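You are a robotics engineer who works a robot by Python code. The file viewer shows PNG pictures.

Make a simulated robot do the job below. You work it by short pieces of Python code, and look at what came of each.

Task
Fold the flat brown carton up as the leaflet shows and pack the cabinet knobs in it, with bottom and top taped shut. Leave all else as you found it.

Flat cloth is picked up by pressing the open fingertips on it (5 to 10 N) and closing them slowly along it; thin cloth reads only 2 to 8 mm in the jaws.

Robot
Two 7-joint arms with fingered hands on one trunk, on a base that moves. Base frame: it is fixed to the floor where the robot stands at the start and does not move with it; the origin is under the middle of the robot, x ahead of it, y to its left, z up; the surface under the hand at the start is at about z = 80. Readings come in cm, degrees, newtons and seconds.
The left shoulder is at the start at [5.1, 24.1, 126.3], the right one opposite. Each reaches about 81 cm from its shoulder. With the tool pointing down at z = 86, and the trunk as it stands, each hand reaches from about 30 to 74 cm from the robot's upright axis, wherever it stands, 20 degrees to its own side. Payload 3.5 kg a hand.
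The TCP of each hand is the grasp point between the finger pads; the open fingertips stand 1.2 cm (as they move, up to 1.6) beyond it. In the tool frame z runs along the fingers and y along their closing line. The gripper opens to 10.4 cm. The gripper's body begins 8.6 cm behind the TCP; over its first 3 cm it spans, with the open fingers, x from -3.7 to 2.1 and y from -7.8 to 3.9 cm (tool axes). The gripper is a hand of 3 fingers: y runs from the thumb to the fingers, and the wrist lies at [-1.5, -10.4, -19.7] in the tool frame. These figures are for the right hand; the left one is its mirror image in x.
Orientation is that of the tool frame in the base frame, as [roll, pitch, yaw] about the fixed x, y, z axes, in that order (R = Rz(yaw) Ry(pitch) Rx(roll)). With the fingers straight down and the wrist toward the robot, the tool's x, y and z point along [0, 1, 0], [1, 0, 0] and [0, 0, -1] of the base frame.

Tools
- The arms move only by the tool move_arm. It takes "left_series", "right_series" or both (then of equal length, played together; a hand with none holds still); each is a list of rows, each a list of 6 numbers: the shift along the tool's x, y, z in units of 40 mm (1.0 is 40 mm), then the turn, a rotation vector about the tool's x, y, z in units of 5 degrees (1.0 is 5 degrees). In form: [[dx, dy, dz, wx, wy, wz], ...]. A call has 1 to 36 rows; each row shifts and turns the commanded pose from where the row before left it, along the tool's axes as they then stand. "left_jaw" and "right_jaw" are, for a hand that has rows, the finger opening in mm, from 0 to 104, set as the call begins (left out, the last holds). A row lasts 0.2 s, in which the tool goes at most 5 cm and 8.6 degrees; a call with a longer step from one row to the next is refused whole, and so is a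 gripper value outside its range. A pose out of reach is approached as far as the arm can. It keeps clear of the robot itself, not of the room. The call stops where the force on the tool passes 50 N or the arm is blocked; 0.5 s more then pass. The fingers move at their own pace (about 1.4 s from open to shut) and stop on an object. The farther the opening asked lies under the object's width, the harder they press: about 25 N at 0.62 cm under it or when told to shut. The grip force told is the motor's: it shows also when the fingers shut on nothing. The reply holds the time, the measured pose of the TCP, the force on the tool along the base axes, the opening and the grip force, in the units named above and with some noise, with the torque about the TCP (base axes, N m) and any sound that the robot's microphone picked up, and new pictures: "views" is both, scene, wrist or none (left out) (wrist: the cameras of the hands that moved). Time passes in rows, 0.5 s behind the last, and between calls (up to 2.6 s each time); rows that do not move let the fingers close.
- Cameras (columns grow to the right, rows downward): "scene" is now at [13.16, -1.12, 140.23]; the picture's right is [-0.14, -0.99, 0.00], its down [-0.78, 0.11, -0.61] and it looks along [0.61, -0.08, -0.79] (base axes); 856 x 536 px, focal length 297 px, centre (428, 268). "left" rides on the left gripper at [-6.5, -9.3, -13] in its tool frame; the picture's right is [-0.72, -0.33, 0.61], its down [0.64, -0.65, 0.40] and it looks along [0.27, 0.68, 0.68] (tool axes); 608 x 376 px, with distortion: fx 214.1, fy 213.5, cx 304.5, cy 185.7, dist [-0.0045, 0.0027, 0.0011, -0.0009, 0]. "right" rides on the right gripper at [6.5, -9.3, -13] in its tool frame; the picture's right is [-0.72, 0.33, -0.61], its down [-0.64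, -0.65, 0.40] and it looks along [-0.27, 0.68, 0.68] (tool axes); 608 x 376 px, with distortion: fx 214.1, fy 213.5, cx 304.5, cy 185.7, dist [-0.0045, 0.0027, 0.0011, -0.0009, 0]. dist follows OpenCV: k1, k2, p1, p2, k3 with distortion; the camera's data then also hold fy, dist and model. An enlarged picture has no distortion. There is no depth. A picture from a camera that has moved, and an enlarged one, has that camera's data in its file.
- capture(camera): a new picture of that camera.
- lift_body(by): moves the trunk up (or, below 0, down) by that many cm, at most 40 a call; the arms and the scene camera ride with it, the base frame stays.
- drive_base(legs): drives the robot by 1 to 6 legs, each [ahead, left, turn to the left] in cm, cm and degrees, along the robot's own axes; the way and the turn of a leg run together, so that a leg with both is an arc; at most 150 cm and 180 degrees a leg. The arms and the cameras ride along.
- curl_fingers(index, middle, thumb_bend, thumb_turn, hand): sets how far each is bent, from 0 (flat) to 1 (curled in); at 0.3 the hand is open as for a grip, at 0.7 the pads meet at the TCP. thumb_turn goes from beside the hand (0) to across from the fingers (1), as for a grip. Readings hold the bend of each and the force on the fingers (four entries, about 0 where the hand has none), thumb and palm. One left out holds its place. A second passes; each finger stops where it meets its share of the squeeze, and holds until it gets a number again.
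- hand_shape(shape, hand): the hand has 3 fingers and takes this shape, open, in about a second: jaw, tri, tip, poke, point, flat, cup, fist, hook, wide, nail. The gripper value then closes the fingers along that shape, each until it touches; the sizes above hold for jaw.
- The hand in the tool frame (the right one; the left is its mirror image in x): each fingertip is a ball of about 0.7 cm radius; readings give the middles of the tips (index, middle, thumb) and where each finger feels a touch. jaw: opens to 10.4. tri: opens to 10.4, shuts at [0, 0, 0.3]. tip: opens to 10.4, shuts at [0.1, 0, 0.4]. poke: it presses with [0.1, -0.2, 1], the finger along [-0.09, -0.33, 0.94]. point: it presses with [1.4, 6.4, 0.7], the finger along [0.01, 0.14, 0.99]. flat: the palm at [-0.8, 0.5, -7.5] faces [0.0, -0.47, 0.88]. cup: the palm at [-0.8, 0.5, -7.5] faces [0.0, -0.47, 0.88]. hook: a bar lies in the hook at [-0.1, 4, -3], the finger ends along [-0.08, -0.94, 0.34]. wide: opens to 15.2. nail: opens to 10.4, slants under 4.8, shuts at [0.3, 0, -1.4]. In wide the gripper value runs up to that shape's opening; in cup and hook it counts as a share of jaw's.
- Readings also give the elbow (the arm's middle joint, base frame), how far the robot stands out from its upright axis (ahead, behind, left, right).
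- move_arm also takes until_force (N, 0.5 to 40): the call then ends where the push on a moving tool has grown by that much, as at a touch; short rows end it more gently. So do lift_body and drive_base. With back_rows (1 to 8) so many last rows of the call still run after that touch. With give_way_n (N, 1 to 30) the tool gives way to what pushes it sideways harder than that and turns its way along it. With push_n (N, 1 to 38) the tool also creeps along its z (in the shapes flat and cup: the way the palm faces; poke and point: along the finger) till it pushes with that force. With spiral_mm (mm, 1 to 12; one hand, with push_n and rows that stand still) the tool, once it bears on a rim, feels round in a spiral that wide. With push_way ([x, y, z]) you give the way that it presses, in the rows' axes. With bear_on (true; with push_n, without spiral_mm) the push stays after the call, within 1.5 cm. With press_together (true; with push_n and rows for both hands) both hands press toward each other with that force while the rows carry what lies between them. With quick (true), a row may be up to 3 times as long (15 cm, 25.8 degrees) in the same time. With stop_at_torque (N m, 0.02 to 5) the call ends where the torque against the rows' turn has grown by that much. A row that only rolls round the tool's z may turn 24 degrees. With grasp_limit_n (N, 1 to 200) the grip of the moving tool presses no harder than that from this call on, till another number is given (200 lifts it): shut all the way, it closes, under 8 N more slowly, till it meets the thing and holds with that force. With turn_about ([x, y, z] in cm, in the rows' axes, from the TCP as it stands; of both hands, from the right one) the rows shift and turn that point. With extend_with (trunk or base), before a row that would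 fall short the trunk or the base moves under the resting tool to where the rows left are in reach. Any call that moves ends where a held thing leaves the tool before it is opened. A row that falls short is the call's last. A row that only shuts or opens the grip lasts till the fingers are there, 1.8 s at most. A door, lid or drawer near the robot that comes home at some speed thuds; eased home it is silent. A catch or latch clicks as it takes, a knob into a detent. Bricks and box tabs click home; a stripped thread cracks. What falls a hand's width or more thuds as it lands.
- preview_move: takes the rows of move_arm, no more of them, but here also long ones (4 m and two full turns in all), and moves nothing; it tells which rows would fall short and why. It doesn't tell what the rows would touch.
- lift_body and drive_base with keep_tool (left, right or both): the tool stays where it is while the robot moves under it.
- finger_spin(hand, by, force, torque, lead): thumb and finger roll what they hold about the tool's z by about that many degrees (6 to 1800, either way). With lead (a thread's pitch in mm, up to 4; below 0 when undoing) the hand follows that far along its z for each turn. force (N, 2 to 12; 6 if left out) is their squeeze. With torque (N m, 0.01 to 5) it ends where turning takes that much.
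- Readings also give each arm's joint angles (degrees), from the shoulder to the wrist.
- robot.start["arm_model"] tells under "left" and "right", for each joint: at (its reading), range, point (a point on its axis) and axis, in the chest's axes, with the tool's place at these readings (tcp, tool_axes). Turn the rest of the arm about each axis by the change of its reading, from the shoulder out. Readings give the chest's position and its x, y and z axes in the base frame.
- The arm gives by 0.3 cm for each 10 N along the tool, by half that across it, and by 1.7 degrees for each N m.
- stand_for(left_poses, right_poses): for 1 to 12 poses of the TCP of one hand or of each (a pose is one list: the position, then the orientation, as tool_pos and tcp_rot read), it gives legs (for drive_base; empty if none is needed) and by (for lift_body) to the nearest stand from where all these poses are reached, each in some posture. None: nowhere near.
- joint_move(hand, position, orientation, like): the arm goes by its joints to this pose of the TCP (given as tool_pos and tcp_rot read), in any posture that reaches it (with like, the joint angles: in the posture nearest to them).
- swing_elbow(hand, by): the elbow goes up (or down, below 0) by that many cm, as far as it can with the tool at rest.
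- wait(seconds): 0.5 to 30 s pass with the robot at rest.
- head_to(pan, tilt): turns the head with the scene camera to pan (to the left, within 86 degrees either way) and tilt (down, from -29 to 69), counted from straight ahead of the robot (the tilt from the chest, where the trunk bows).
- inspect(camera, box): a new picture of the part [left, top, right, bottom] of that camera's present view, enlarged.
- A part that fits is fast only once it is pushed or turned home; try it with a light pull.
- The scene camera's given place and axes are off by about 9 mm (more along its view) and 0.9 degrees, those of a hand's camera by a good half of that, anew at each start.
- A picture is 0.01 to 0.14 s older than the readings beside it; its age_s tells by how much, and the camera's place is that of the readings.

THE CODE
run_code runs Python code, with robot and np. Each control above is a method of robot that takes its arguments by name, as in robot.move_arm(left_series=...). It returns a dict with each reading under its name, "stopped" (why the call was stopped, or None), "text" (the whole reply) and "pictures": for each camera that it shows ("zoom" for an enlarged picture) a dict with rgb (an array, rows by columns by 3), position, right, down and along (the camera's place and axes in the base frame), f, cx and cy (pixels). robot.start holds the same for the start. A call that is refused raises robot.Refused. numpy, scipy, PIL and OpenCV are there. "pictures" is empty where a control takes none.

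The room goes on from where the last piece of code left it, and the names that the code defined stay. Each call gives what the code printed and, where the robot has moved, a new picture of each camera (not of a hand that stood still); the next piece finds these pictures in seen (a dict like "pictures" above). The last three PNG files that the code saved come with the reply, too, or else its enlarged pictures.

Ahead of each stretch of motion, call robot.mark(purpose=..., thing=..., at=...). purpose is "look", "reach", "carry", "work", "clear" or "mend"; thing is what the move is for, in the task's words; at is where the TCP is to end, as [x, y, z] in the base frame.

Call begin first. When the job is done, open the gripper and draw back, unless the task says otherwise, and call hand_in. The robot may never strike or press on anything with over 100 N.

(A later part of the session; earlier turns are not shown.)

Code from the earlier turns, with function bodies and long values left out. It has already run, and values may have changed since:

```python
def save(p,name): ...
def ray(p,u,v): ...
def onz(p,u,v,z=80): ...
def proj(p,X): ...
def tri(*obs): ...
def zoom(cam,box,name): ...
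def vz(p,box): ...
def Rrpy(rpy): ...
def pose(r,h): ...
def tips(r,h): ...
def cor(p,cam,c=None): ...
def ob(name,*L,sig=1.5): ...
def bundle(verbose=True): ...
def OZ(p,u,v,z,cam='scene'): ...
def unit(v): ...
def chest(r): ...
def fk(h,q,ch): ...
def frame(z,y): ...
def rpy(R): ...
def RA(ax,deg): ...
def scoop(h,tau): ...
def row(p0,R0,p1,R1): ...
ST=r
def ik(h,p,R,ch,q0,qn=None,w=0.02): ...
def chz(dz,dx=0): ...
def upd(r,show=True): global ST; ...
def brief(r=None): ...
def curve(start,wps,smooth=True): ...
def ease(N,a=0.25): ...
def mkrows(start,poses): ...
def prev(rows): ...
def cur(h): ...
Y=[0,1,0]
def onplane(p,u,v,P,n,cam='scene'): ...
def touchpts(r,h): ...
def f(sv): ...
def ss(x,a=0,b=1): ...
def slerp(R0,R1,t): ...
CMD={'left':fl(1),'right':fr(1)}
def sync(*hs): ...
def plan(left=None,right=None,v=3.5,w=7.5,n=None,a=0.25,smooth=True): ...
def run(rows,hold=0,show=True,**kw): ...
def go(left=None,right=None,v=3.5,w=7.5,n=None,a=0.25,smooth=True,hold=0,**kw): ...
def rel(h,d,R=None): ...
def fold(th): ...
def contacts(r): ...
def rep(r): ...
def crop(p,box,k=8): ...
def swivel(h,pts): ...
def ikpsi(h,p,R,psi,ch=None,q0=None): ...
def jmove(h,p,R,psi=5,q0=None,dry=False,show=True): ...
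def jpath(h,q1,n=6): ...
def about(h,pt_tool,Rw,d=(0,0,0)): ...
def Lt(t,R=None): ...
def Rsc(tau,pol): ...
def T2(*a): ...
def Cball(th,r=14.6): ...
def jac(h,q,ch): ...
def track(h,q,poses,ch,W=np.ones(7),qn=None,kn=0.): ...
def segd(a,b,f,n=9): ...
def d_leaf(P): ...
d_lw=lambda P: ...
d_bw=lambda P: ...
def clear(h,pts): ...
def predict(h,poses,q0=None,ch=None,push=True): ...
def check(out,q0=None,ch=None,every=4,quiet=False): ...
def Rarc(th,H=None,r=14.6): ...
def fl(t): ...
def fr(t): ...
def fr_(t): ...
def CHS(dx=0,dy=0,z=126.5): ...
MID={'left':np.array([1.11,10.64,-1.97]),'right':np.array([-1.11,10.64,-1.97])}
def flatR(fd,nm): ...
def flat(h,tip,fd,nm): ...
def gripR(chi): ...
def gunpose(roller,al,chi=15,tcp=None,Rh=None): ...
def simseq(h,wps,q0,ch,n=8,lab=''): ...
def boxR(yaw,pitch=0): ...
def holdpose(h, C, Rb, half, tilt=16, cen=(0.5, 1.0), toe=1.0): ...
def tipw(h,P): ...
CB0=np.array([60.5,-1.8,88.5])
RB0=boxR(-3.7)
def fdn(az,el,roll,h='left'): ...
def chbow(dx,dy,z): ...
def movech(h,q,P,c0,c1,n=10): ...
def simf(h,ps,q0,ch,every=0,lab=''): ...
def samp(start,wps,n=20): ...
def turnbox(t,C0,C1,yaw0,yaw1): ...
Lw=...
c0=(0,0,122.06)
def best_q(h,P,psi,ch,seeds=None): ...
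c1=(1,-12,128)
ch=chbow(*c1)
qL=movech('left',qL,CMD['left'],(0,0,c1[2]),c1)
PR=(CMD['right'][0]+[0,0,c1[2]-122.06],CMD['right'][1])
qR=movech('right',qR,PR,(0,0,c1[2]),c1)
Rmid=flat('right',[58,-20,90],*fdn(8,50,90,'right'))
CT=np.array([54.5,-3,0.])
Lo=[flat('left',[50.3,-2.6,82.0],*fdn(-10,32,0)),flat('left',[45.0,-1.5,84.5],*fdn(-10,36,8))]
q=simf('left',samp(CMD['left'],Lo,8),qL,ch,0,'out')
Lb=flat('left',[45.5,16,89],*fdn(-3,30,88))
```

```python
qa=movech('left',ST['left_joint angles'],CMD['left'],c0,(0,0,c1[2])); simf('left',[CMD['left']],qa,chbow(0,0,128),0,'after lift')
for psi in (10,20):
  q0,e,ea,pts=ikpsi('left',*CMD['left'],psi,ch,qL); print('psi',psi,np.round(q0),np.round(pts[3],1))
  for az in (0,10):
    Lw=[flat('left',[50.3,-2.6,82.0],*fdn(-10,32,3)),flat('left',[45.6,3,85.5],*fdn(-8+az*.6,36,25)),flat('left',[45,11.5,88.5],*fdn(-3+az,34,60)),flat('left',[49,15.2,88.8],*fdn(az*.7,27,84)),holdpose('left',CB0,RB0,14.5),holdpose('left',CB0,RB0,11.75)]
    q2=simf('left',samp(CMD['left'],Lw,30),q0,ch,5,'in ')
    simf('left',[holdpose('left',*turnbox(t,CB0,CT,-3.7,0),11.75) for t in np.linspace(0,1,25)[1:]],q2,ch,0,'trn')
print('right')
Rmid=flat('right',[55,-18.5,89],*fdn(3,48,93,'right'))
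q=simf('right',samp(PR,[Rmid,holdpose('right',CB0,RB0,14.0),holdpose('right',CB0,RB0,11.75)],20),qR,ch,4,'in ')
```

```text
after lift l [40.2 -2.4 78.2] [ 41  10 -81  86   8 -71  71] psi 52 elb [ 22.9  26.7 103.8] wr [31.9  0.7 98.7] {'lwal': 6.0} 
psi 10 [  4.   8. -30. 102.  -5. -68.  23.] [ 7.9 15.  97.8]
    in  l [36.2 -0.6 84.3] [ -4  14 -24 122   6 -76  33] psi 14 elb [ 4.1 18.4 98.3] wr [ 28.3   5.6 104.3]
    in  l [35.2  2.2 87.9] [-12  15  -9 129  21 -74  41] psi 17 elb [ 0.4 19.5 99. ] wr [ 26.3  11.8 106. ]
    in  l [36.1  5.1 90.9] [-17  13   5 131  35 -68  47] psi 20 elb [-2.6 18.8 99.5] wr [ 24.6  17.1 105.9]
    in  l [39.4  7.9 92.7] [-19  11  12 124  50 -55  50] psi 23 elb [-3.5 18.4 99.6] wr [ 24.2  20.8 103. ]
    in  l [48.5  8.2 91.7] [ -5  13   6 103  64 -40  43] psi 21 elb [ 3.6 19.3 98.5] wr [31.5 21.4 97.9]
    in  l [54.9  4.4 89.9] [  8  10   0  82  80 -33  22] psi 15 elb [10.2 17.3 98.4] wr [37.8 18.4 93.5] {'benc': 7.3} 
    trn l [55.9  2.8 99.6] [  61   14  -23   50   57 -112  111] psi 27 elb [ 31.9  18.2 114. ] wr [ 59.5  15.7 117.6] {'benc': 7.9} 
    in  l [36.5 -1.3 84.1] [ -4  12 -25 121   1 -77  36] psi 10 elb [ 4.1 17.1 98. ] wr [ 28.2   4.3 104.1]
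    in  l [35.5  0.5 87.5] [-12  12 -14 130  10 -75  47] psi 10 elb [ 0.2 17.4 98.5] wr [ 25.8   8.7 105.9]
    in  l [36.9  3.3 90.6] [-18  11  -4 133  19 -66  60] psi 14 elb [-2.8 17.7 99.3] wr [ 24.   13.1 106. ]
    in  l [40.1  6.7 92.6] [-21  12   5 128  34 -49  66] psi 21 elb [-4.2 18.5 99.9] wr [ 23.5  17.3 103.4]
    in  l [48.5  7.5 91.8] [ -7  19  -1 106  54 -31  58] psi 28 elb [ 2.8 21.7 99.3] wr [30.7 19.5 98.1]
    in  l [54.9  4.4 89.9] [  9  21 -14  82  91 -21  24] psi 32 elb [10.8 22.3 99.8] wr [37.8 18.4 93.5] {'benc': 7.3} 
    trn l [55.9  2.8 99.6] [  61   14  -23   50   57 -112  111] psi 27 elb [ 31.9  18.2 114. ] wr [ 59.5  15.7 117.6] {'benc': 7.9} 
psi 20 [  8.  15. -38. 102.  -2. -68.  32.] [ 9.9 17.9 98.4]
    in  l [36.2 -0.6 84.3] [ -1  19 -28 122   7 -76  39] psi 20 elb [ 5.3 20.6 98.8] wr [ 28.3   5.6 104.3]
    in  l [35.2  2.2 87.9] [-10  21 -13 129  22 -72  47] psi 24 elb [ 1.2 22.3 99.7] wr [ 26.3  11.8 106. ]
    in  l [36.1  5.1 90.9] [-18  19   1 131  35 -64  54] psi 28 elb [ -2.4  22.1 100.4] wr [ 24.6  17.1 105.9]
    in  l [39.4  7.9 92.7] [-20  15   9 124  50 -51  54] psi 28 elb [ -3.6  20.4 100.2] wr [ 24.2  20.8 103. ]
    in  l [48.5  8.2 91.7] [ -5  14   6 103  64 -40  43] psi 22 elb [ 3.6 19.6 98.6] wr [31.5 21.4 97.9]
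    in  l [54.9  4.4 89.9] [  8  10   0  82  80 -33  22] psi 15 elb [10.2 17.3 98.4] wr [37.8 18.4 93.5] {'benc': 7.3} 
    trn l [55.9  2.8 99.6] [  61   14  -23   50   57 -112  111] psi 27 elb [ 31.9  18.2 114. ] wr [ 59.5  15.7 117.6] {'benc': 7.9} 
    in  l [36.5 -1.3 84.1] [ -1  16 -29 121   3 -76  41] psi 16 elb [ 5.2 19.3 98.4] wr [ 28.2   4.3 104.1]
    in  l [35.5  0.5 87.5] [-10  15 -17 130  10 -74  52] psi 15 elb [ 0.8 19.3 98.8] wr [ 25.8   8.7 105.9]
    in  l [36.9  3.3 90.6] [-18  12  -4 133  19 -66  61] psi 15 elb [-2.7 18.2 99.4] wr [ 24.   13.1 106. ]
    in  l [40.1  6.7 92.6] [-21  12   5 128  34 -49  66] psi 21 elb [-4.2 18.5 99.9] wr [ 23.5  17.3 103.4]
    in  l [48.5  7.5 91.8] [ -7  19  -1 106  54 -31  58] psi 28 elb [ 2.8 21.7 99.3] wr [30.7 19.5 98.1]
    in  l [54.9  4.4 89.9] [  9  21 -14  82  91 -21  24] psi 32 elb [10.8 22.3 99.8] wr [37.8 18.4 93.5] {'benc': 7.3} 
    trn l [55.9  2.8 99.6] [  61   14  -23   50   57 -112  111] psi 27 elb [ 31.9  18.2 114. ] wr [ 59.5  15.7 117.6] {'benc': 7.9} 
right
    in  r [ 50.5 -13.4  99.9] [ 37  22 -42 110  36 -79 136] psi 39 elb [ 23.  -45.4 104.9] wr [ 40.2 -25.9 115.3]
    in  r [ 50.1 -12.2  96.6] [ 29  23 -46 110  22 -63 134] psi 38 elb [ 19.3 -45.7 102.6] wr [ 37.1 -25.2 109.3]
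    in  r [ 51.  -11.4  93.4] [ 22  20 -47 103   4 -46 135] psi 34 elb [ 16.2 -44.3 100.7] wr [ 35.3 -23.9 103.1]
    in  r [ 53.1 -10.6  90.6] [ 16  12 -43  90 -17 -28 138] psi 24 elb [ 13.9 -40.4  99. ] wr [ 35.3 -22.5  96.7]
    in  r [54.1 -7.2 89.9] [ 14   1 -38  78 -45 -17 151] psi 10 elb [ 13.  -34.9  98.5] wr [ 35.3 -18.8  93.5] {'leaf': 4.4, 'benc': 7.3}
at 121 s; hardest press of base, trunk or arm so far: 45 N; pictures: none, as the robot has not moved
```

```python
robot.mark(purpose='reach',thing='carton: take a stand for turning it on end',at=[51.6,-14.8,103.3])
r=robot.lift_body(by=6,keep_tool='left'); upd(r)
ok=r['left_elbow'][1]<29.5 and not r['stopped']
if ok:
    r=robot.drive_base(legs=[[1,-12,0]],keep_tool='both'); upd(r)
print(tips(ST,'left'))
```

```text
t 122.7 stopped: None
  L [40.55, -2.6, 79.11] [-178.6, 0.3, 80.4] F [0.7, 3.7, 15.0] M [-0.13, -1.59, 0.3] gap 0.01 grip 0.0 ff [0.0, 14.8, 0.0, 0.0, 0.0, 0.1] 
     q [20.8, 3.2, -56.0, 88.5, -10.9, -70.8, 49.9] elb [14.55, 23.47, 99.34]
  R [51.62, -14.87, 103.56] [-119.6, -17.2, 0.0] F [-0.9, -0.7, -0.1] M [-0.01, -0.01, -0.02] gap 6.07 grip 0.0 ff [0.0, 0.1, 0.0, 0.0, 0.0, 0.0] 
     q [39.7, 27.0, -20.2, 102.7, 54.3, -98.1, 120.2] elb [22.79, -36.85, 106.99]
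  chest [2.68, 0.0, 127.99] [0.9972, 0.0, -0.075] out [54.5, 24.0, 30.8, 44.0] base [0.05, -0.19, -0.1]
  >> left_touch: [-, [1.2, 10.66, -1.54], -]
  >> hardest press of base, trunk or arm so far: 45 N
  >> stops so far: 1
t 125.7 stopped: None
  L [40.55, -2.52, 79.12] [-178.6, 0.3, 80.3] F [1.3, 0.8, 15.2] M [-0.14, -1.53, 0.15] gap 0.01 grip 0.2 ff [0.0, 14.3, 0.0, 0.0, 0.1, 0.0] 
     q [14.5, 22.5, -49.1, 104.5, -1.9, -67.1, 45.2] elb [12.45, 21.47, 99.85]
  R [51.62, -14.54, 103.54] [-119.5, -17.1, 0.2] F [0.8, 0.5, -0.1] M [-0.01, 0.01, -0.03] gap 6.07 grip 0.0 ff [0.1, 0.1, 0.0, 0.1, 0.0, 0.0] 
     q [43.1, 13.3, -31.2, 102.9, 43.1, -98.7, 131.7] elb [26.05, -41.69, 106.16]
  chest [3.65, -12.0, 127.98] [0.9972, 0.0016, -0.0751] out [53.5, 24.0, 40.6, 36.2] base [0.87, -12.29, -0.0]
  >> left_touch: [-, [1.04, 10.62, -1.49], -]
  >> hardest press of base, trunk or arm so far: 45 N
  >> stops so far: 1
[[49.8  -5.39 81.28]
 [51.21 -3.36 80.78]
 [45.68 -7.43 83.65]]
at 126 s; hardest press of base, trunk or arm so far: 45 N; pictures: scene, right
```

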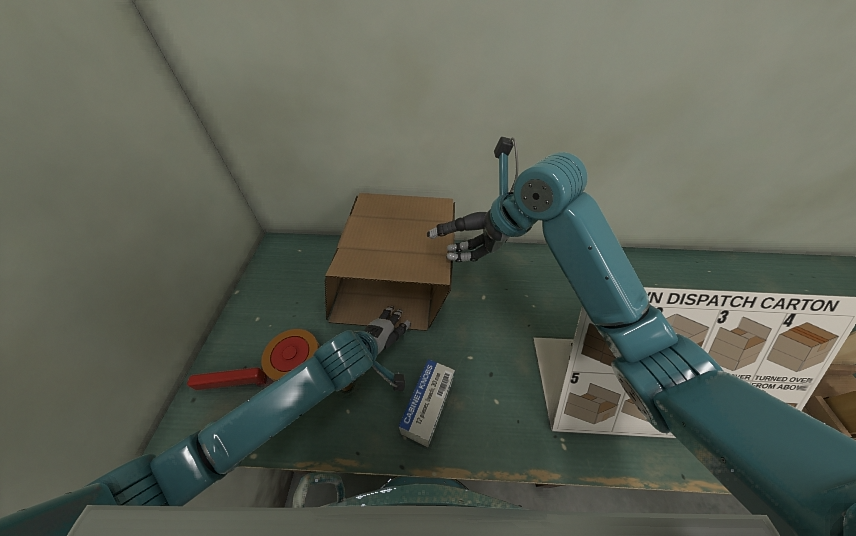

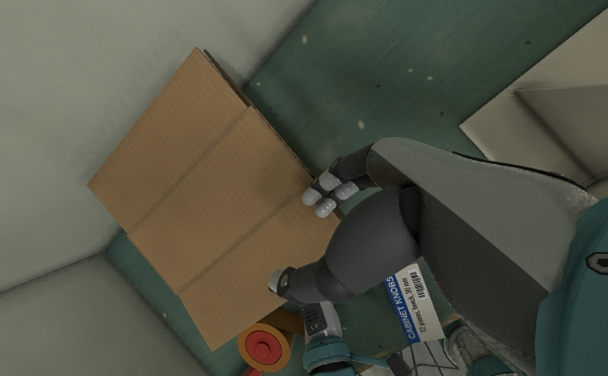

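```python
sync('right')
az=0
Lw=[flat('left',[50.3,-2.8,82.0],*fdn(-10,32,3)),flat('left',[45.6,3,85.5],*fdn(-8,36,25)),flat('left',[45,11.5,88.5],*fdn(-3,34,60)),flat('left',[49,15.2,88.8],*fdn(0,27,84)),holdpose('left',CB0,RB0,14.3)]
Rw=[flat('right',[55,-18.8,89.5],*fdn(3,48,93,'right')),holdpose('right',CB0,RB0,15.0)]
rows,out=plan(left=Lw,right=Rw,v=3.2,w=7)
print(len(rows['left'])); res=check(out,every=4)
for P,Q in list(zip(out['left'],out['right']))[::2]:
    print('L',np.round(tipw('left',P),1),'th',np.round(P[0]+P[1]@[-4,5.77,-4.65],1),'| R',np.round(tipw('right',Q),1),'th',np.round(Q[0]+Q[1]@[4,5.77,-4.65],1),'base',np.round(Q[0]+Q[1]@[1.5,-1.2,-7.55],1),'cam',np.round(Q[0]+Q[1]@[6.5,-9.3,-13],1))
o=prev(rows)
z20=zoom('scene',[300,170,500,345],'z20.png')
```

```text
23
l 3 [38.1 -1.9 82.6] [ 11  26 -44 115   6 -74  49] psi 33 elb [ 11.   23.4 100.3] wr [ 29.9   2.9 102.9] 
l 7 [35.1  1.6 87.2] [ -2  35 -28 128  20 -68  62] psi 41 elb [  5.2  28.2 102.2] wr [ 26.7  10.6 105.9] 
l 11 [36.1  5.2 91. ] [-16  38 -10 131  33 -53  73] psi 49 elb [ -0.2  30.1 104.2] wr [ 24.6  17.2 105.9] 
l 15 [40.8  8.3 93. ] [-20  33  -3 121  46 -32  75] psi 50 elb [ -2.2  28.6 103.6] wr [ 24.7  21.  101.9] 
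l 19 [50.7  7.7 91.3] [  6  42 -30  95  80  -6  54] psi 63 elb [  9.   31.3 104.7] wr [33.7 21.4 96.1] 
l 22 [55.   7.  89.9] [ 11  28 -19  81 106 -18  16] psi 43 elb [ 11.4  25.3 101.2] wr [37.9 20.9 93.5] 
left min clearance {'lwall': 1.9, 'leaf': 31.1, 'bwall': 34.0, 'bench': 7.3} max err 0.0 0.0
r 3 [ 50.9 -14.  101.8] [ 38  15 -33 107  38 -92 131] psi 30 elb [ 24.  -42.2 104.5] wr [ 42.3 -26.3 118.4] 
r 7 [ 50.2 -12.9  98.6] [ 28  17 -37 111  27 -76 128] psi 30 elb [ 19.6 -43.3 101.9] wr [ 38.5 -25.7 112.8] 
r 11 [ 50.2 -12.1  95.7] [ 20  17 -39 109  14 -58 126] psi 28 elb [ 15.8 -43.4 100.2] wr [ 35.8 -24.9 107. ] 
r 15 [ 51.2 -11.3  93. ] [ 14  14 -40 101  -2 -40 127] psi 23 elb [ 13.  -41.5  99. ] wr [ 34.4 -23.6 101.1] 
r 19 [ 53.2 -10.7  90.6] [ 12   8 -37  88 -24 -21 136] psi 16 elb [ 12.1 -38.6  98.3] wr [ 34.7 -22.4  95.3] 
r 22 [ 53.9 -10.5  89.9] [ 13   6 -37  83 -39 -16 148] psi 15 elb [ 12.4 -37.7  98.3] wr [ 35.1 -22.1  93.5] 
right min clearance {'lwall': 54.8, 'leaf': 4.5, 'bwall': 25.3, 'bench': 7.3} max err 0.0 0.0
arm-arm 23.3
L [50.9 -3.1 79.7] th [45.5 -7.4 82.8] | R [ 53.  -21.4  95.2] th [ 56.2 -21.4 102. ] base [ 51.6 -20.5 108.4] cam [ 53.4 -21.2 119.2]
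L [50.1 -2.5 82.4] th [44.8 -6.8 85.8] | R [ 53.1 -21.1  94.3] th [ 55.9 -21.1 101.3] base [ 50.9 -20.2 107.5] cam [ 52.2 -21.1 118.3]
L [47.5 -0.  84.3] th [42.9 -4.3 88.6] | R [ 53.3 -20.5  93. ] th [ 55.5 -20.5 100.2] base [ 50.  -19.8 105.9] cam [ 50.3 -20.8 116.8]
L [45.6  3.3 85.6] th [41.8 -0.8 90.8] | R [ 53.8 -19.8  91.6] th [ 55.2 -20.   99. ] base [ 49.2 -19.3 104.1] cam [ 48.3 -20.5 114.9]
L [45.3  6.5 87.2] th [42.2  2.9 93. ] | R [ 54.4 -19.2  90.3] th [ 55.1 -19.5  97.8] base [ 48.5 -18.9 102.3] cam [ 46.6 -20.2 113. ]
L [45.1  9.6 88.2] th [42.5  6.6 94.7] | R [ 55.2 -18.7  89.3] th [ 55.1 -19.   96.8] base [ 48.1 -18.5 100.6] cam [ 45.  -19.9 111. ]
L [45.2 12.2 88.7] th [42.9 10.1 95.6] | R [ 56.1 -18.4  88.5] th [ 55.1 -18.7  96. ] base [ 47.8 -18.   99. ] cam [ 43.6 -19.3 109. ]
L [47.  14.4 89.1] th [44.5 13.3 96.1] | R [ 57.2 -18.2  87.8] th [ 55.4 -18.4  95.2] base [ 47.8 -17.6  97.3] cam [ 42.6 -18.7 106.9]
L [50.2 15.1 88.8] th [47.4 14.7 95.8] | R [ 58.5 -17.9  87.3] th [ 56.  -18.   94.4] base [ 48.2 -17.2  95.7] cam [ 41.9 -18.1 104.7]
L [55.9 14.5 88.2] th [52.5 14.5 94.9] | R [ 59.9 -17.8  86.8] th [ 56.6 -17.8  93.7] base [ 48.8 -16.8  94.2] cam [ 41.6 -17.6 102.5]
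L [61.2 13.5 87. ] th [57.5 13.9 93.6] | R [ 61.  -17.6  86.6] th [ 57.2 -17.6  93.1] base [ 49.4 -16.5  93. ] cam [ 41.6 -17.2 100.7]
L [63.4 13.  86.5] th [59.5 13.5 92.9] | R [ 61.4 -17.6  86.5] th [ 57.5 -17.5  92.9] base [ 49.6 -16.4  92.6] cam [ 41.6 -17.  100.1]
every row is in reach
left fingertips at the last pose, as now bent (base frame): [[62.5, 13.1, 91.2], [63.1, 13.0, 88.9], [58.7, 13.6, 94.9]]
right fingertips at the last pose, as now bent (base frame): [[57.4, -12.2, 89.6], [56.9, -12.2, 87.9], [51.0, -8.5, 90.8]]
at 126 s; hardest press of base, trunk or arm so far: 45 N; pictures: scene, z20.png
```

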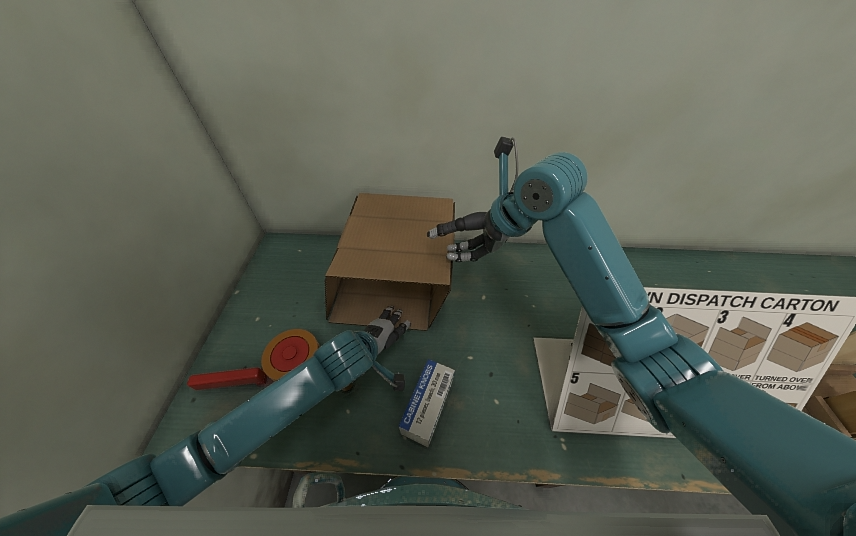

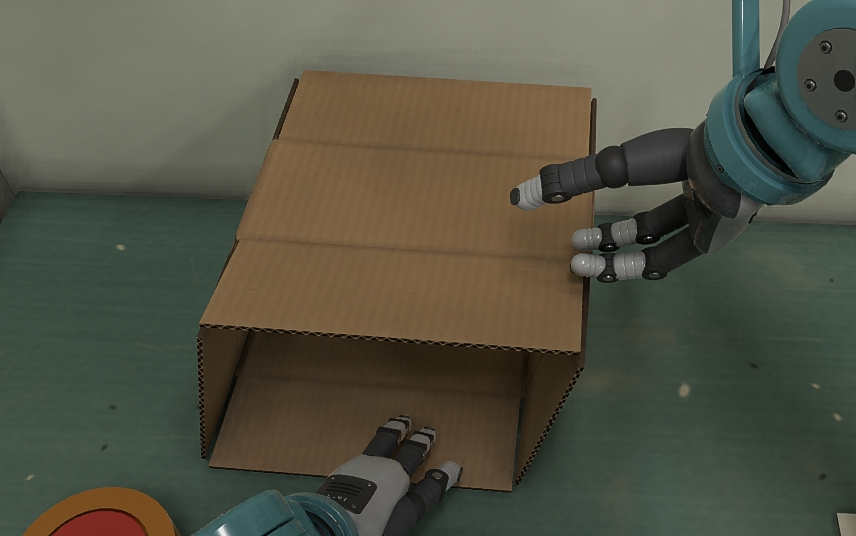

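```python
robot.mark(purpose='reach',thing='carton: both end walls, to stand it on end',at=[55,7,90])
r=robot.hand_shape(shape='flat',hand='right'); upd(r,False)
r=robot.swing_elbow(hand='left',by=-1.8); upd(r)
if ST['left_finger forces'][1]<8: sync('left')
Rw=[flat('right',[55,-19.0,89.5],*fdn(3,48,93,'right')),holdpose('right',CB0,RB0,15.2)]
rows,out=plan(left=Lw,right=Rw,v=3.2,w=7)
res=check(out,quiet=True)
wl=min(clear('left',x[3])['lwall'] for x in res['left'])
if wl>5:
    r=run(rows)
    z21=zoom('scene',[300,170,500,345],'z21.png')
```

```text
t 127.6 stopped: None
  L [40.78, -2.54, 79.3] [-179.7, 0.4, 80.2] F [-0.8, 0.7, 5.3] M [-0.04, -0.54, -0.03] gap 0.01 grip 0.0 ff [0.1, 5.1, 0.1, 0.0, 0.1, 0.1] 
     q [6.6, 15.0, -37.8, 105.0, -5.8, -65.6, 33.3] elb [9.26, 18.2, 98.34]
  R [51.67, -14.59, 103.52] [-119.5, -17.1, -0.1] F [1.5, 0.1, -0.1] M [-0.04, 0.0, -0.01] gap 0.0 grip 0.1 ff [0.0, 0.0, 0.0, 0.0, 0.0, 0.1] 
     q [43.1, 13.4, -31.2, 102.9, 43.1, -98.7, 131.7] elb [26.05, -41.69, 106.16]
  chest [3.72, -11.95, 127.9] [0.9971, 0.0016, -0.0758] out [56.5, 24.0, 36.9, 36.2] base [0.87, -12.29, -0.0]
  >> left_touch: [-, [1.06, 10.42, -1.07], -]
  >> hardest press of base, trunk or arm so far: 45 N
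  >> stops so far: 1
left min clearance {'lwall': 11.2, 'leaf': 31.4, 'bwall': 34.0, 'bench': 7.3} max err 0.0 0.0
right min clearance {'lwall': 55.0, 'leaf': 4.4, 'bwall': 25.3, 'bench': 7.3} max err 0.0 0.0
arm-arm 23.7
t 133.5 stopped: None
  L [54.89, 7.04, 89.53] [-118.1, 72.8, 175.6] F [-0.8, -0.3, 0.7] M [0.04, 0.0, 0.01] gap 0.01 grip 0.1 ff [0.1, 0.0, 0.0, 0.0, 0.1, 0.0] 
     q [7.8, 12.8, 0.9, 81.9, 81.2, -34.5, 23.0] elb [10.15, 18.64, 98.51]
  R [53.93, -10.95, 90.1] [-116.4, -73.8, -4.6] F [0.2, 0.4, -0.3] M [0.0, 0.0, 0.02] gap 0.0 grip 0.0 ff [0.0, 0.0, 0.0, 0.0, 0.0, 0.0] 
     q [9.5, 2.1, -29.4, 83.6, -22.7, -13.0, 125.3] elb [10.84, -35.8, 97.86]
  chest [3.76, -11.95, 127.88] [0.9971, 0.0016, -0.0762] out [63.3, 24.0, 38.5, 30.4] base [0.87, -12.29, -0.0]
  >> left joints allow a turn about the tool's z of: [0.0, -120.0]
  >> right joints allow a turn about the tool's z of: [160.0, -10.0]
  >> hardest press of base, trunk or arm so far: 45 N
  >> stops so far: 1
at 133 s; hardest press of base, trunk or arm so far: 45 N; pictures: scene, right, left, z21.png
```

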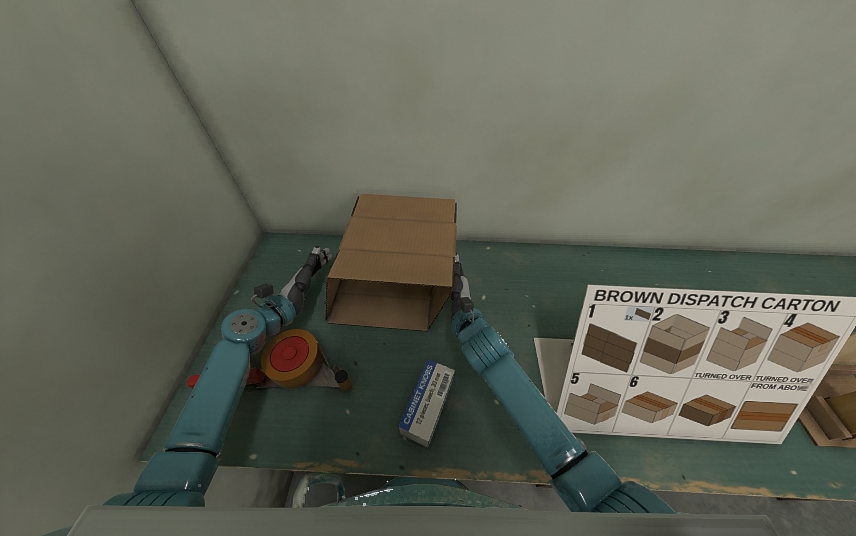

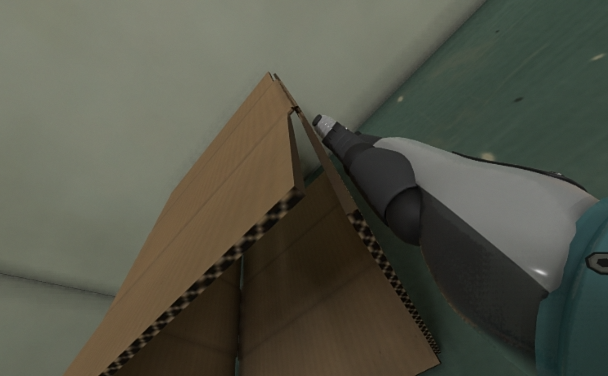

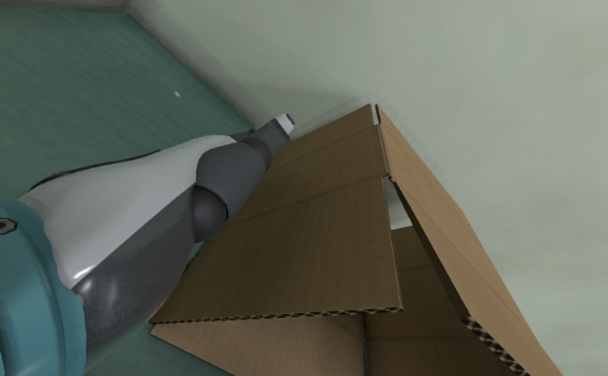

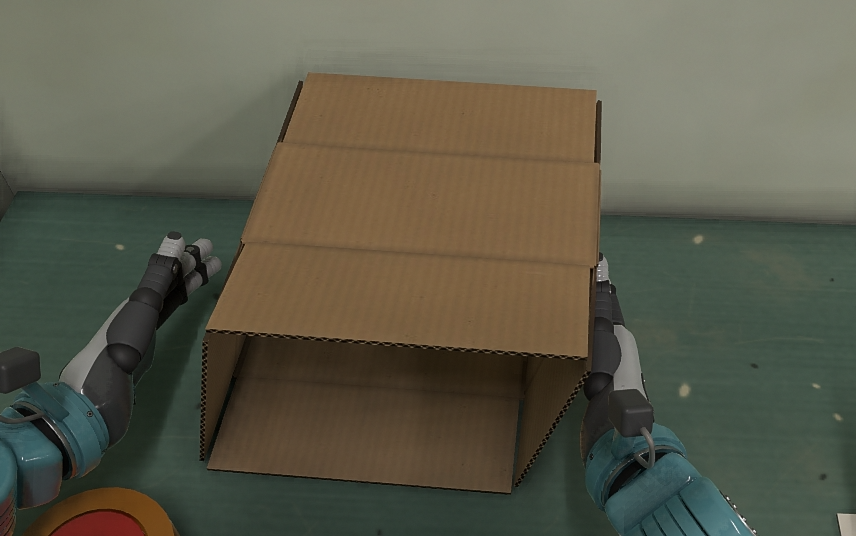

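```python
sync()
CB0=np.array([60.5,-2.1,88.5])
rows,out=plan(left=[holdpose('left',CB0,RB0,11.8)],right=[holdpose('right',CB0,RB0,11.8)],v=0.8,w=3)
res=check(out,quiet=True)
r=run(rows,hold=0)
for h in ('left','right'): print(h,np.round(tips(ST,h),2).tolist())
z22=zoom('scene',[300,170,500,345],'z22.png')
```

```text
left min clearance {'lwall': 12.0, 'leaf': 48.2, 'bwall': 34.1, 'bench': 7.3} max err 0.0 0.0
right min clearance {'lwall': 51.9, 'leaf': 6.5, 'bwall': 34.8, 'bench': 7.3} max err 0.0 0.0
arm-arm 25.4
t 135.2 stopped: None
  L [55.0, 4.58, 90.04] [-116.5, 73.9, 177.2] F [0.4, 6.5, 0.0] M [-0.08, 0.05, 0.19] gap 0.01 grip 0.0 ff [1.0, 1.9, 0.0, 0.1, 4.1, 0.1] 
     q [7.8, 12.6, -3.5, 82.6, 81.4, -29.8, 24.0] elb [10.5, 18.47, 98.87]
  R [54.03, -7.91, 89.8] [-117.6, -74.2, -3.5] F [-0.6, -6.6, -1.0] M [0.15, -0.1, -0.17] gap 0.0 grip 0.0 ff [0.8, 0.4, 0.0, 0.0, 6.4, 0.1] 
     q [10.0, -3.2, -29.0, 79.2, -32.1, -11.8, 130.0] elb [11.18, -32.82, 98.46]
  chest [3.76, -11.95, 127.92] [0.9971, 0.0016, -0.0761] out [63.5, 24.0, 36.1, 29.9] base [0.87, -12.29, -0.0]
  >> left_touch: [[-1.18, 9.43, -1.99], [1.1, 10.5, -1.6], [-2.33, 0.43, -6.44]]
  >> right_touch: [[1.25, 9.38, -2.04], [-1.0, 10.31, -1.43], [2.89, 2.81, -5.81]]
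  >> left joints allow a turn about the tool's z of: [0.0, 0.0]
  >> right joints allow a turn about the tool's z of: [160.0, 0.0]
  >> hardest press of base, trunk or arm so far: 45 N
  >> stops so far: 1
left [[62.93, 10.8, 89.04], [63.42, 10.87, 86.51], [59.4, 11.11, 93.03]]
right [[61.15, -15.12, 88.93], [61.46, -15.05, 86.44], [57.43, -14.98, 92.95]]
at 135 s; hardest press of base, trunk or arm so far: 45 N; pictures: scene, right, left, z22.png
```

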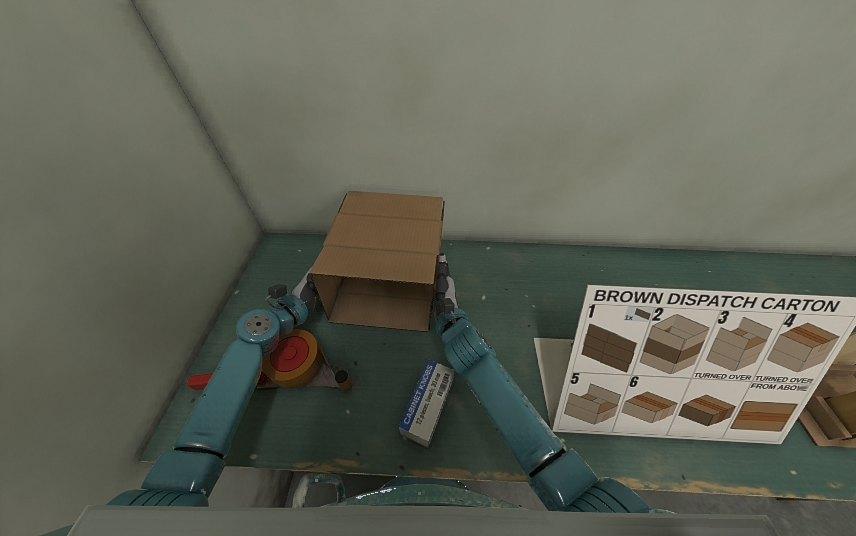

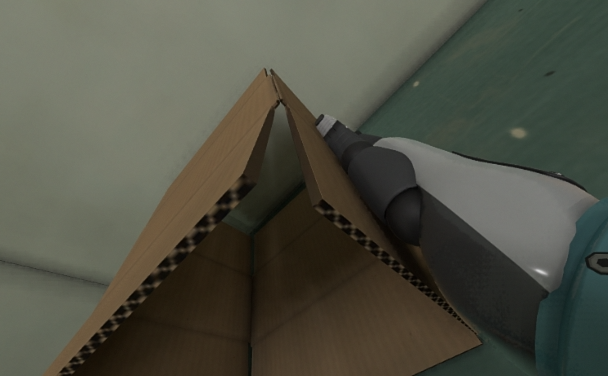

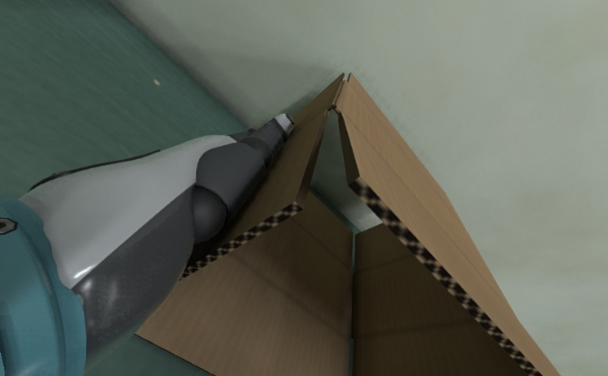

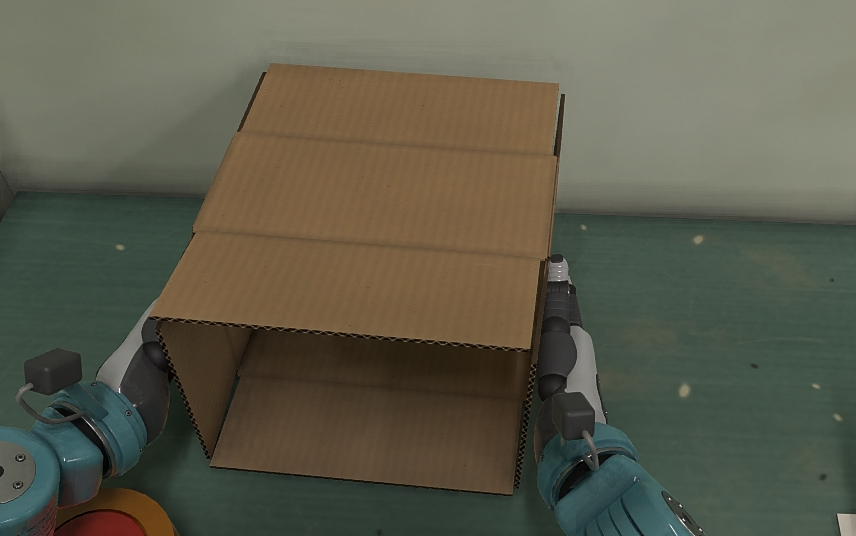

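```python
pp={}
for nm,(u,v,z) in dict(Dnl=(211,466,80.3),Dnr=(512,494,80.3),Bfl=(270,63,97.3),Bfr=(559,83,97.3),Bc1l=(236,131,97.3),Bc1r=(555,155,97.3),Bc2l=(193,232,97.3),Bc2r=(549,260,97.3)).items(): pp[nm]=OZ(z22,u,v,z); print(nm,np.round(pp[nm],1))
CT=np.array([54.5,-3,0.])
def tb(t,C0=CB0,C1=CT,y0=-3.7,y1=0):
    a=90*ss(t,0.08,0.90); C=C0+(C1-C0)*ss(t,0.03,0.8)
    r_=np.radians(a); need=80+13.55*np.sin(r_)+8.5*np.cos(r_)
    return np.array([C[0],C[1],need+2.0*min(ss(t,0,0.12),1-0.75*ss(t,0.86,1))]),boxR(y0+(y1-y0)*ss(t,0.1,0.8),a)
rows,out=plan(left=lambda t:holdpose('left',*tb(t),11.75),right=lambda t:holdpose('right',*tb(t),11.75),v=2.2,w=5,a=0.12)
print(len(rows['left'])); res=check(out,every=5)
cs=np.array([[a,b,c] for a in(-13.6,13.6) for b in(-12.3,12.3) for c in(-8.65,8.65)])
for t in np.linspace(0,1,11):
    C,Rb=tb(t); Pw=cs@Rb.T+C; print(round(t,1),np.round(C,1),'xmax',round(Pw[:,0].max(),1),'xmin',round(Pw[:,0].min(),1),'zmin',round(Pw[:,2].min(),1))
o=prev(rows)
```

```text
Dnl [47.5 11.3 80.3]
Dnr [ 45.7 -12.   80.3]
Bfl [75.2  8.5 97.3]
Bfr [ 73.3 -15.1  97.3]
Bc1l [66.8  9.5 97.3]
Bc1r [ 64.8 -14.7  97.3]
Bc2l [56.2 10.3 97.3]
Bc2r [ 54.3 -14.1  97.3]
37
l 4 [54.7  4.1 91.8] [  7  14  -4  88  75 -30  32] psi 20 elb [ 9.8 19.  98.6] wr [37.6 18.  95.5] 
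l 9 [54.   3.9 95.1] [  7  14  -2 100  51 -44  62] psi 18 elb [ 9.9 19.1 98.6] wr [ 37.6  17.6 101.7] 
l 14 [ 53.4   3.5 100.3] [ 18  14  -2 110  40 -77  89] psi 16 elb [ 15.2  19.5 100. ] wr [ 40.2  16.8 112.4] 
l 19 [ 53.8   3.1 103.6] [  36   14   -5  101   43 -105  106] psi 15 elb [ 23.6  19.2 104.3] wr [ 46.3  16.1 120.3] 
l 24 [ 54.7   2.9 103.4] [  51   16  -14   78   53 -114  115] psi 21 elb [ 28.8  19.7 109.7] wr [ 53.8  15.7 121.7] 
l 29 [ 55.8   2.8 101.8] [  61   15  -22   56   59 -114  114] psi 27 elb [ 31.8  18.9 113.9] wr [ 58.9  15.7 119.9] 
l 34 [ 55.9   2.8 100.1] [  62   14  -23   51   58 -112  112] psi 27 elb [ 32.   18.4 114. ] wr [ 59.5  15.7 118.1] 
l 36 [ 55.9   2.8 100.1] [  62   14  -23   51   58 -112  112] psi 28 elb [ 32.   18.4 114. ] wr [ 59.5  15.7 118. ] 
left min clearance {'lwall': 12.5, 'leaf': 47.3, 'bwall': 12.2, 'bench': 7.3} max err 0.0 0.0
r 4 [54.  -7.6 91.8] [ 15   5 -41  85 -38 -22 148] psi 15 elb [ 13.5 -36.6  98.5] wr [ 35.2 -19.2  95.5] 
r 9 [53.3 -7.8 95.1] [ 27  16 -55  97 -17 -42 151] psi 35 elb [ 18.6 -41.9 101. ] wr [ 35.5 -19.6 101.7] 
r 14 [ 53.   -8.2 100.3] [ 40  18 -54 106  17 -66 144] psi 42 elb [ 24.1 -43.1 104.7] wr [ 38.7 -20.4 112.4] 
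r 19 [ 53.5  -8.6 103.6] [ 52  13 -46  96  46 -85 141] psi 40 elb [ 29.1 -40.8 109.1] wr [ 45.6 -21.2 120.3] 
r 24 [ 54.7  -8.8 103.4] [ 65  10 -50  72  69 -91 139] psi 47 elb [ 32.9 -39.  114.7] wr [ 53.6 -21.6 121.7] 
r 29 [ 55.8  -8.8 101.8] [ 77   5 -66  46  91 -88 130] psi 63 elb [ 35.  -36.1 119.7] wr [ 58.9 -21.6 119.9] 
r 34 [ 55.9  -8.8 100.1] [ 77   3 -69  40  94 -87 127] psi 66 elb [ 35.  -35.  119.8] wr [ 59.5 -21.6 118.1] 
r 36 [ 55.9  -8.8 100.1] [ 77   3 -69  40  94 -87 127] psi 66 elb [ 35.  -35.  119.8] wr [ 59.5 -21.6 118.1] 
right min clearance {'lwall': 51.9, 'leaf': 4.4, 'bwall': 10.5, 'bench': 7.3} max err 0.0 0.0
arm-arm 25.3
0.0 [60.5 -2.1 88.5] xmax 74.9 xmin 46.1 zmin 79.8
0.1 [60.4 -2.1 90.4] xmax 74.7 xmin 46.0 zmin 81.7
0.2 [59.8 -2.2 91.7] xmax 74.8 xmin 44.7 zmin 81.8
0.3 [58.8 -2.4 93.9] xmax 74.9 xmin 42.7 zmin 81.8
0.4 [57.7 -2.5 96.2] xmax 74.3 xmin 41.1 zmin 81.8
0.5 [56.5 -2.7 97.7] xmax 72.5 xmin 40.6 zmin 81.9
0.6 [55.5 -2.8 97.9] xmax 69.6 xmin 41.4 zmin 81.9
0.7 [54.8 -3.  97.2] xmax 66.4 xmin 43.2 zmin 81.9
0.8 [54.5 -3.  96.1] xmax 64.0 xmin 45.0 zmin 81.9
0.9 [54.5 -3.  95.3] xmax 63.2 xmin 45.8 zmin 81.7
1.0 [54.5 -3.  94. ] xmax 63.2 xmin 45.8 zmin 80.4
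every row is in reach
left fingertips at the last pose, as now bent (base frame): [[55.1, 9.5, 92.6], [52.6, 9.6, 92.1], [59.0, 9.5, 96.2]]
right fingertips at the last pose, as now bent (base frame): [[55.0, -15.4, 92.4], [52.5, -15.4, 92.0], [59.1, -15.6, 96.0]]
at 135 s; hardest press of base, trunk or arm so far: 45 N; pictures: scene
```

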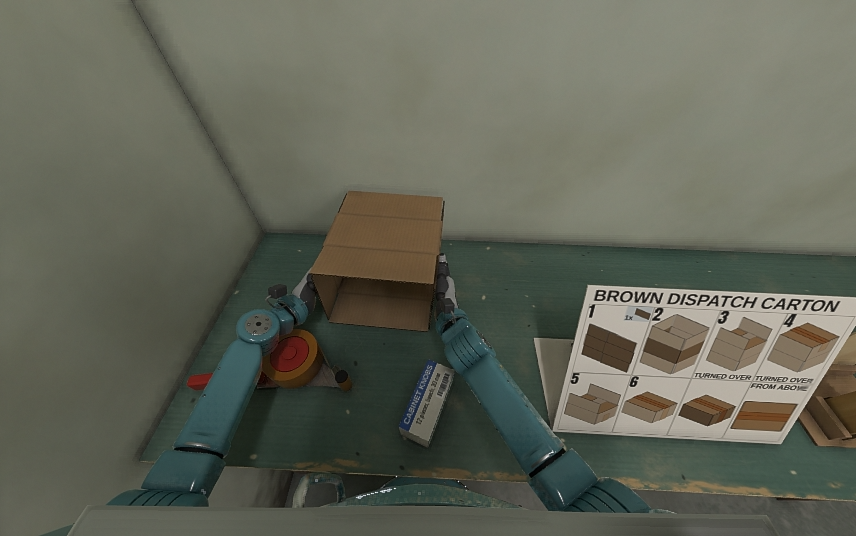

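```python
def carry(h,fn):
    C0,R0_=fn(0.0); p_,R_=CMD[h]; pl_=R0_.T@(p_-C0); Rl_=R0_.T@R_
    def g(t):
        C,Rb=fn(t); return C+Rb@pl_,Rb@Rl_
    return g
def tb(t,C0=np.array([60.35,-1.9,88.5]),C1=CT,y0=-4.4,y1=0):
    a=90*ss(t,0.08,0.88); C=C0+(C1-C0)*ss(t,0.03,0.8)
    r_=np.radians(a); need=80+13.6*np.sin(r_)+8.5*np.cos(r_)
    return np.array([C[0],C[1],need+2.0*min(ss(t,0,0.12),1-ss(t,0.84,1))]),boxR(y0+(y1-y0)*ss(t,0.1,0.8),a)
rows,out=plan(left=carry('left',tb),right=carry('right',tb),n=35,a=0.12)
res=check(out,quiet=True)
robot.mark(purpose='carry',thing='carton: stand it on end, bottom flaps up',at=[float(x) for x in out['right'][-1][0]])
r=run(rows)
z23=zoom('scene',[300,170,500,345],'z23.png')
```

```text
left min clearance {'lwall': 12.7, 'leaf': 47.2, 'bwall': 12.2, 'bench': 7.3} max err 0.0 0.0
right min clearance {'lwall': 51.9, 'leaf': 4.3, 'bwall': 10.5, 'bench': 7.3} max err 0.0 0.0
arm-arm 25.4
t 142.7 stopped: None
  L [56.01, 2.98, 99.38] [-118.6, -16.0, -179.8] F [-0.2, 7.9, -0.3] M [0.27, -0.01, 0.01] gap 0.01 grip 0.1 ff [1.1, 2.9, 0.1, 0.0, 3.3, 0.0] 
     q [65.3, 19.2, -39.2, 49.9, 71.8, -105.4, 114.0] elb [32.02, 20.16, 115.79]
  R [55.9, -9.48, 99.16] [-117.8, 15.9, 0.1] F [0.3, -6.7, 0.0] M [-0.34, -0.07, -0.05] gap 0.0 grip 0.1 ff [3.0, 1.7, 0.0, 0.1, 2.4, 0.0] 
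     q [69.1, -1.3, -43.7, 39.2, 68.0, -95.8, 123.7] elb [33.67, -33.51, 116.96]
  chest [3.75, -12.05, 128.13] [0.9972, 0.0016, -0.0753] out [67.8, 24.0, 39.4, 30.4] base [0.87, -12.29, -0.0]
  >> left_touch: [[-1.23, 9.42, -1.93], [1.1, 10.38, -1.47], [-2.99, 2.88, -5.73]]
  >> right_touch: [[1.19, 9.2, -1.75], [-1.0, 10.24, -1.18], [2.64, 0.39, -6.49]]
  >> left joints allow a turn about the tool's z of: [160.0, -10.0]
  >> right joints allow a turn about the tool's z of: [0.0, -110.0]
  >> hardest press of base, trunk or arm so far: 45 N
  >> stops so far: 1
at 143 s; hardest press of base, trunk or arm so far: 45 N; pictures: scene, right, left, z23.png
```

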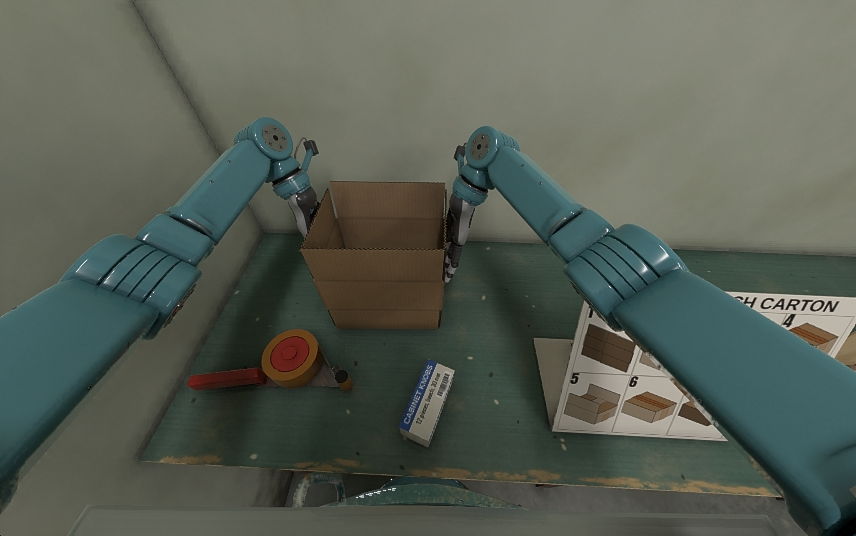

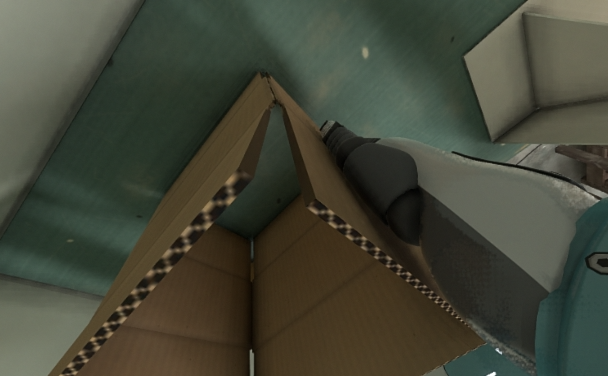

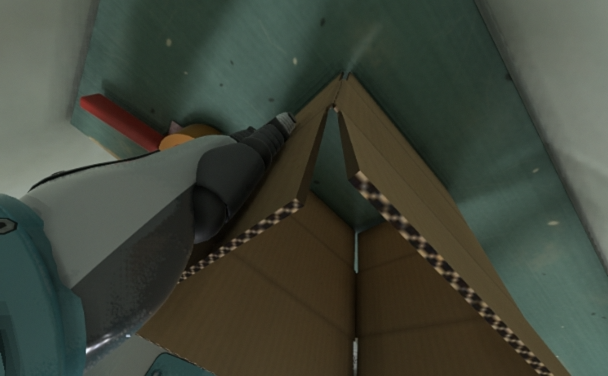

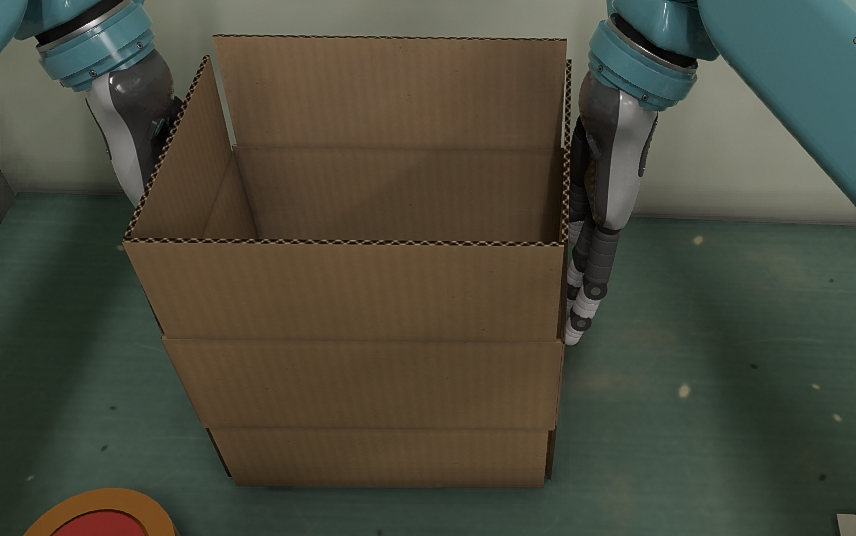

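```python
pp={}
for nm,(u,v,z) in dict(botL=(235,485,80),botR=(544,487,80),c1L=(206,428,88.5),c1R=(555,430,88.5),c2L=(163,337,98.7),c2R=(563,342,98.7),topL=(124,240,107.2),topR=(566,244,107.2),fcL=(236,147,98.7),fcR=(561,149,98.7),ftL=(214,35,107.1),ftR=(567,39,107.1),Af=(207,56,106.9),Cf=(568,60,106.9),An=(127,238,106.9),Cn=(565,240,106.9)).items(): pp[nm]=OZ(z23,u,v,z); print(nm,np.round(pp[nm],2))
for h in ('left','right'): print(h,np.round(tips(ST,h),2).tolist(),np.round(CMD[h][0],2),np.round(pose(ST,h)[0],2))
```

```text
botL [46.15  9.24 80.  ]
botR [ 46.48 -14.39  80.  ]
c1L [46.06  9.31 88.5 ]
c1R [ 46.43 -14.83  88.5 ]
c2L [46.28  9.42 98.7 ]
c2R [ 46.48 -14.83  98.7 ]
topL [ 46.4    9.09 107.2 ]
topR [ 46.72 -14.54 107.2 ]
fcL [63.5   8.56 98.7 ]
fcR [ 63.96 -15.03  98.7 ]
ftL [ 65.07   8.46 107.1 ]
ftR [ 65.38 -15.02 107.1 ]
Af [ 63.05   8.52 106.9 ]
Cf [ 63.36 -15.05 106.9 ]
An [ 46.82   9.15 106.9 ]
Cn [ 47.29 -14.51 106.9 ]
left [[55.07, 9.83, 92.0], [52.7, 9.86, 91.53], [59.3, 9.72, 95.55]] [55.92  2.64 99.52] [56.01  2.98 99.38]
right [[55.03, -15.93, 91.78], [52.64, -15.82, 91.41], [58.61, -16.29, 95.46]] [55.92 -9.16 99.37] [55.9  -9.48 99.16]
at 143 s; hardest press of base, trunk or arm so far: 45 N; pictures: none, as the robot has not moved
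```

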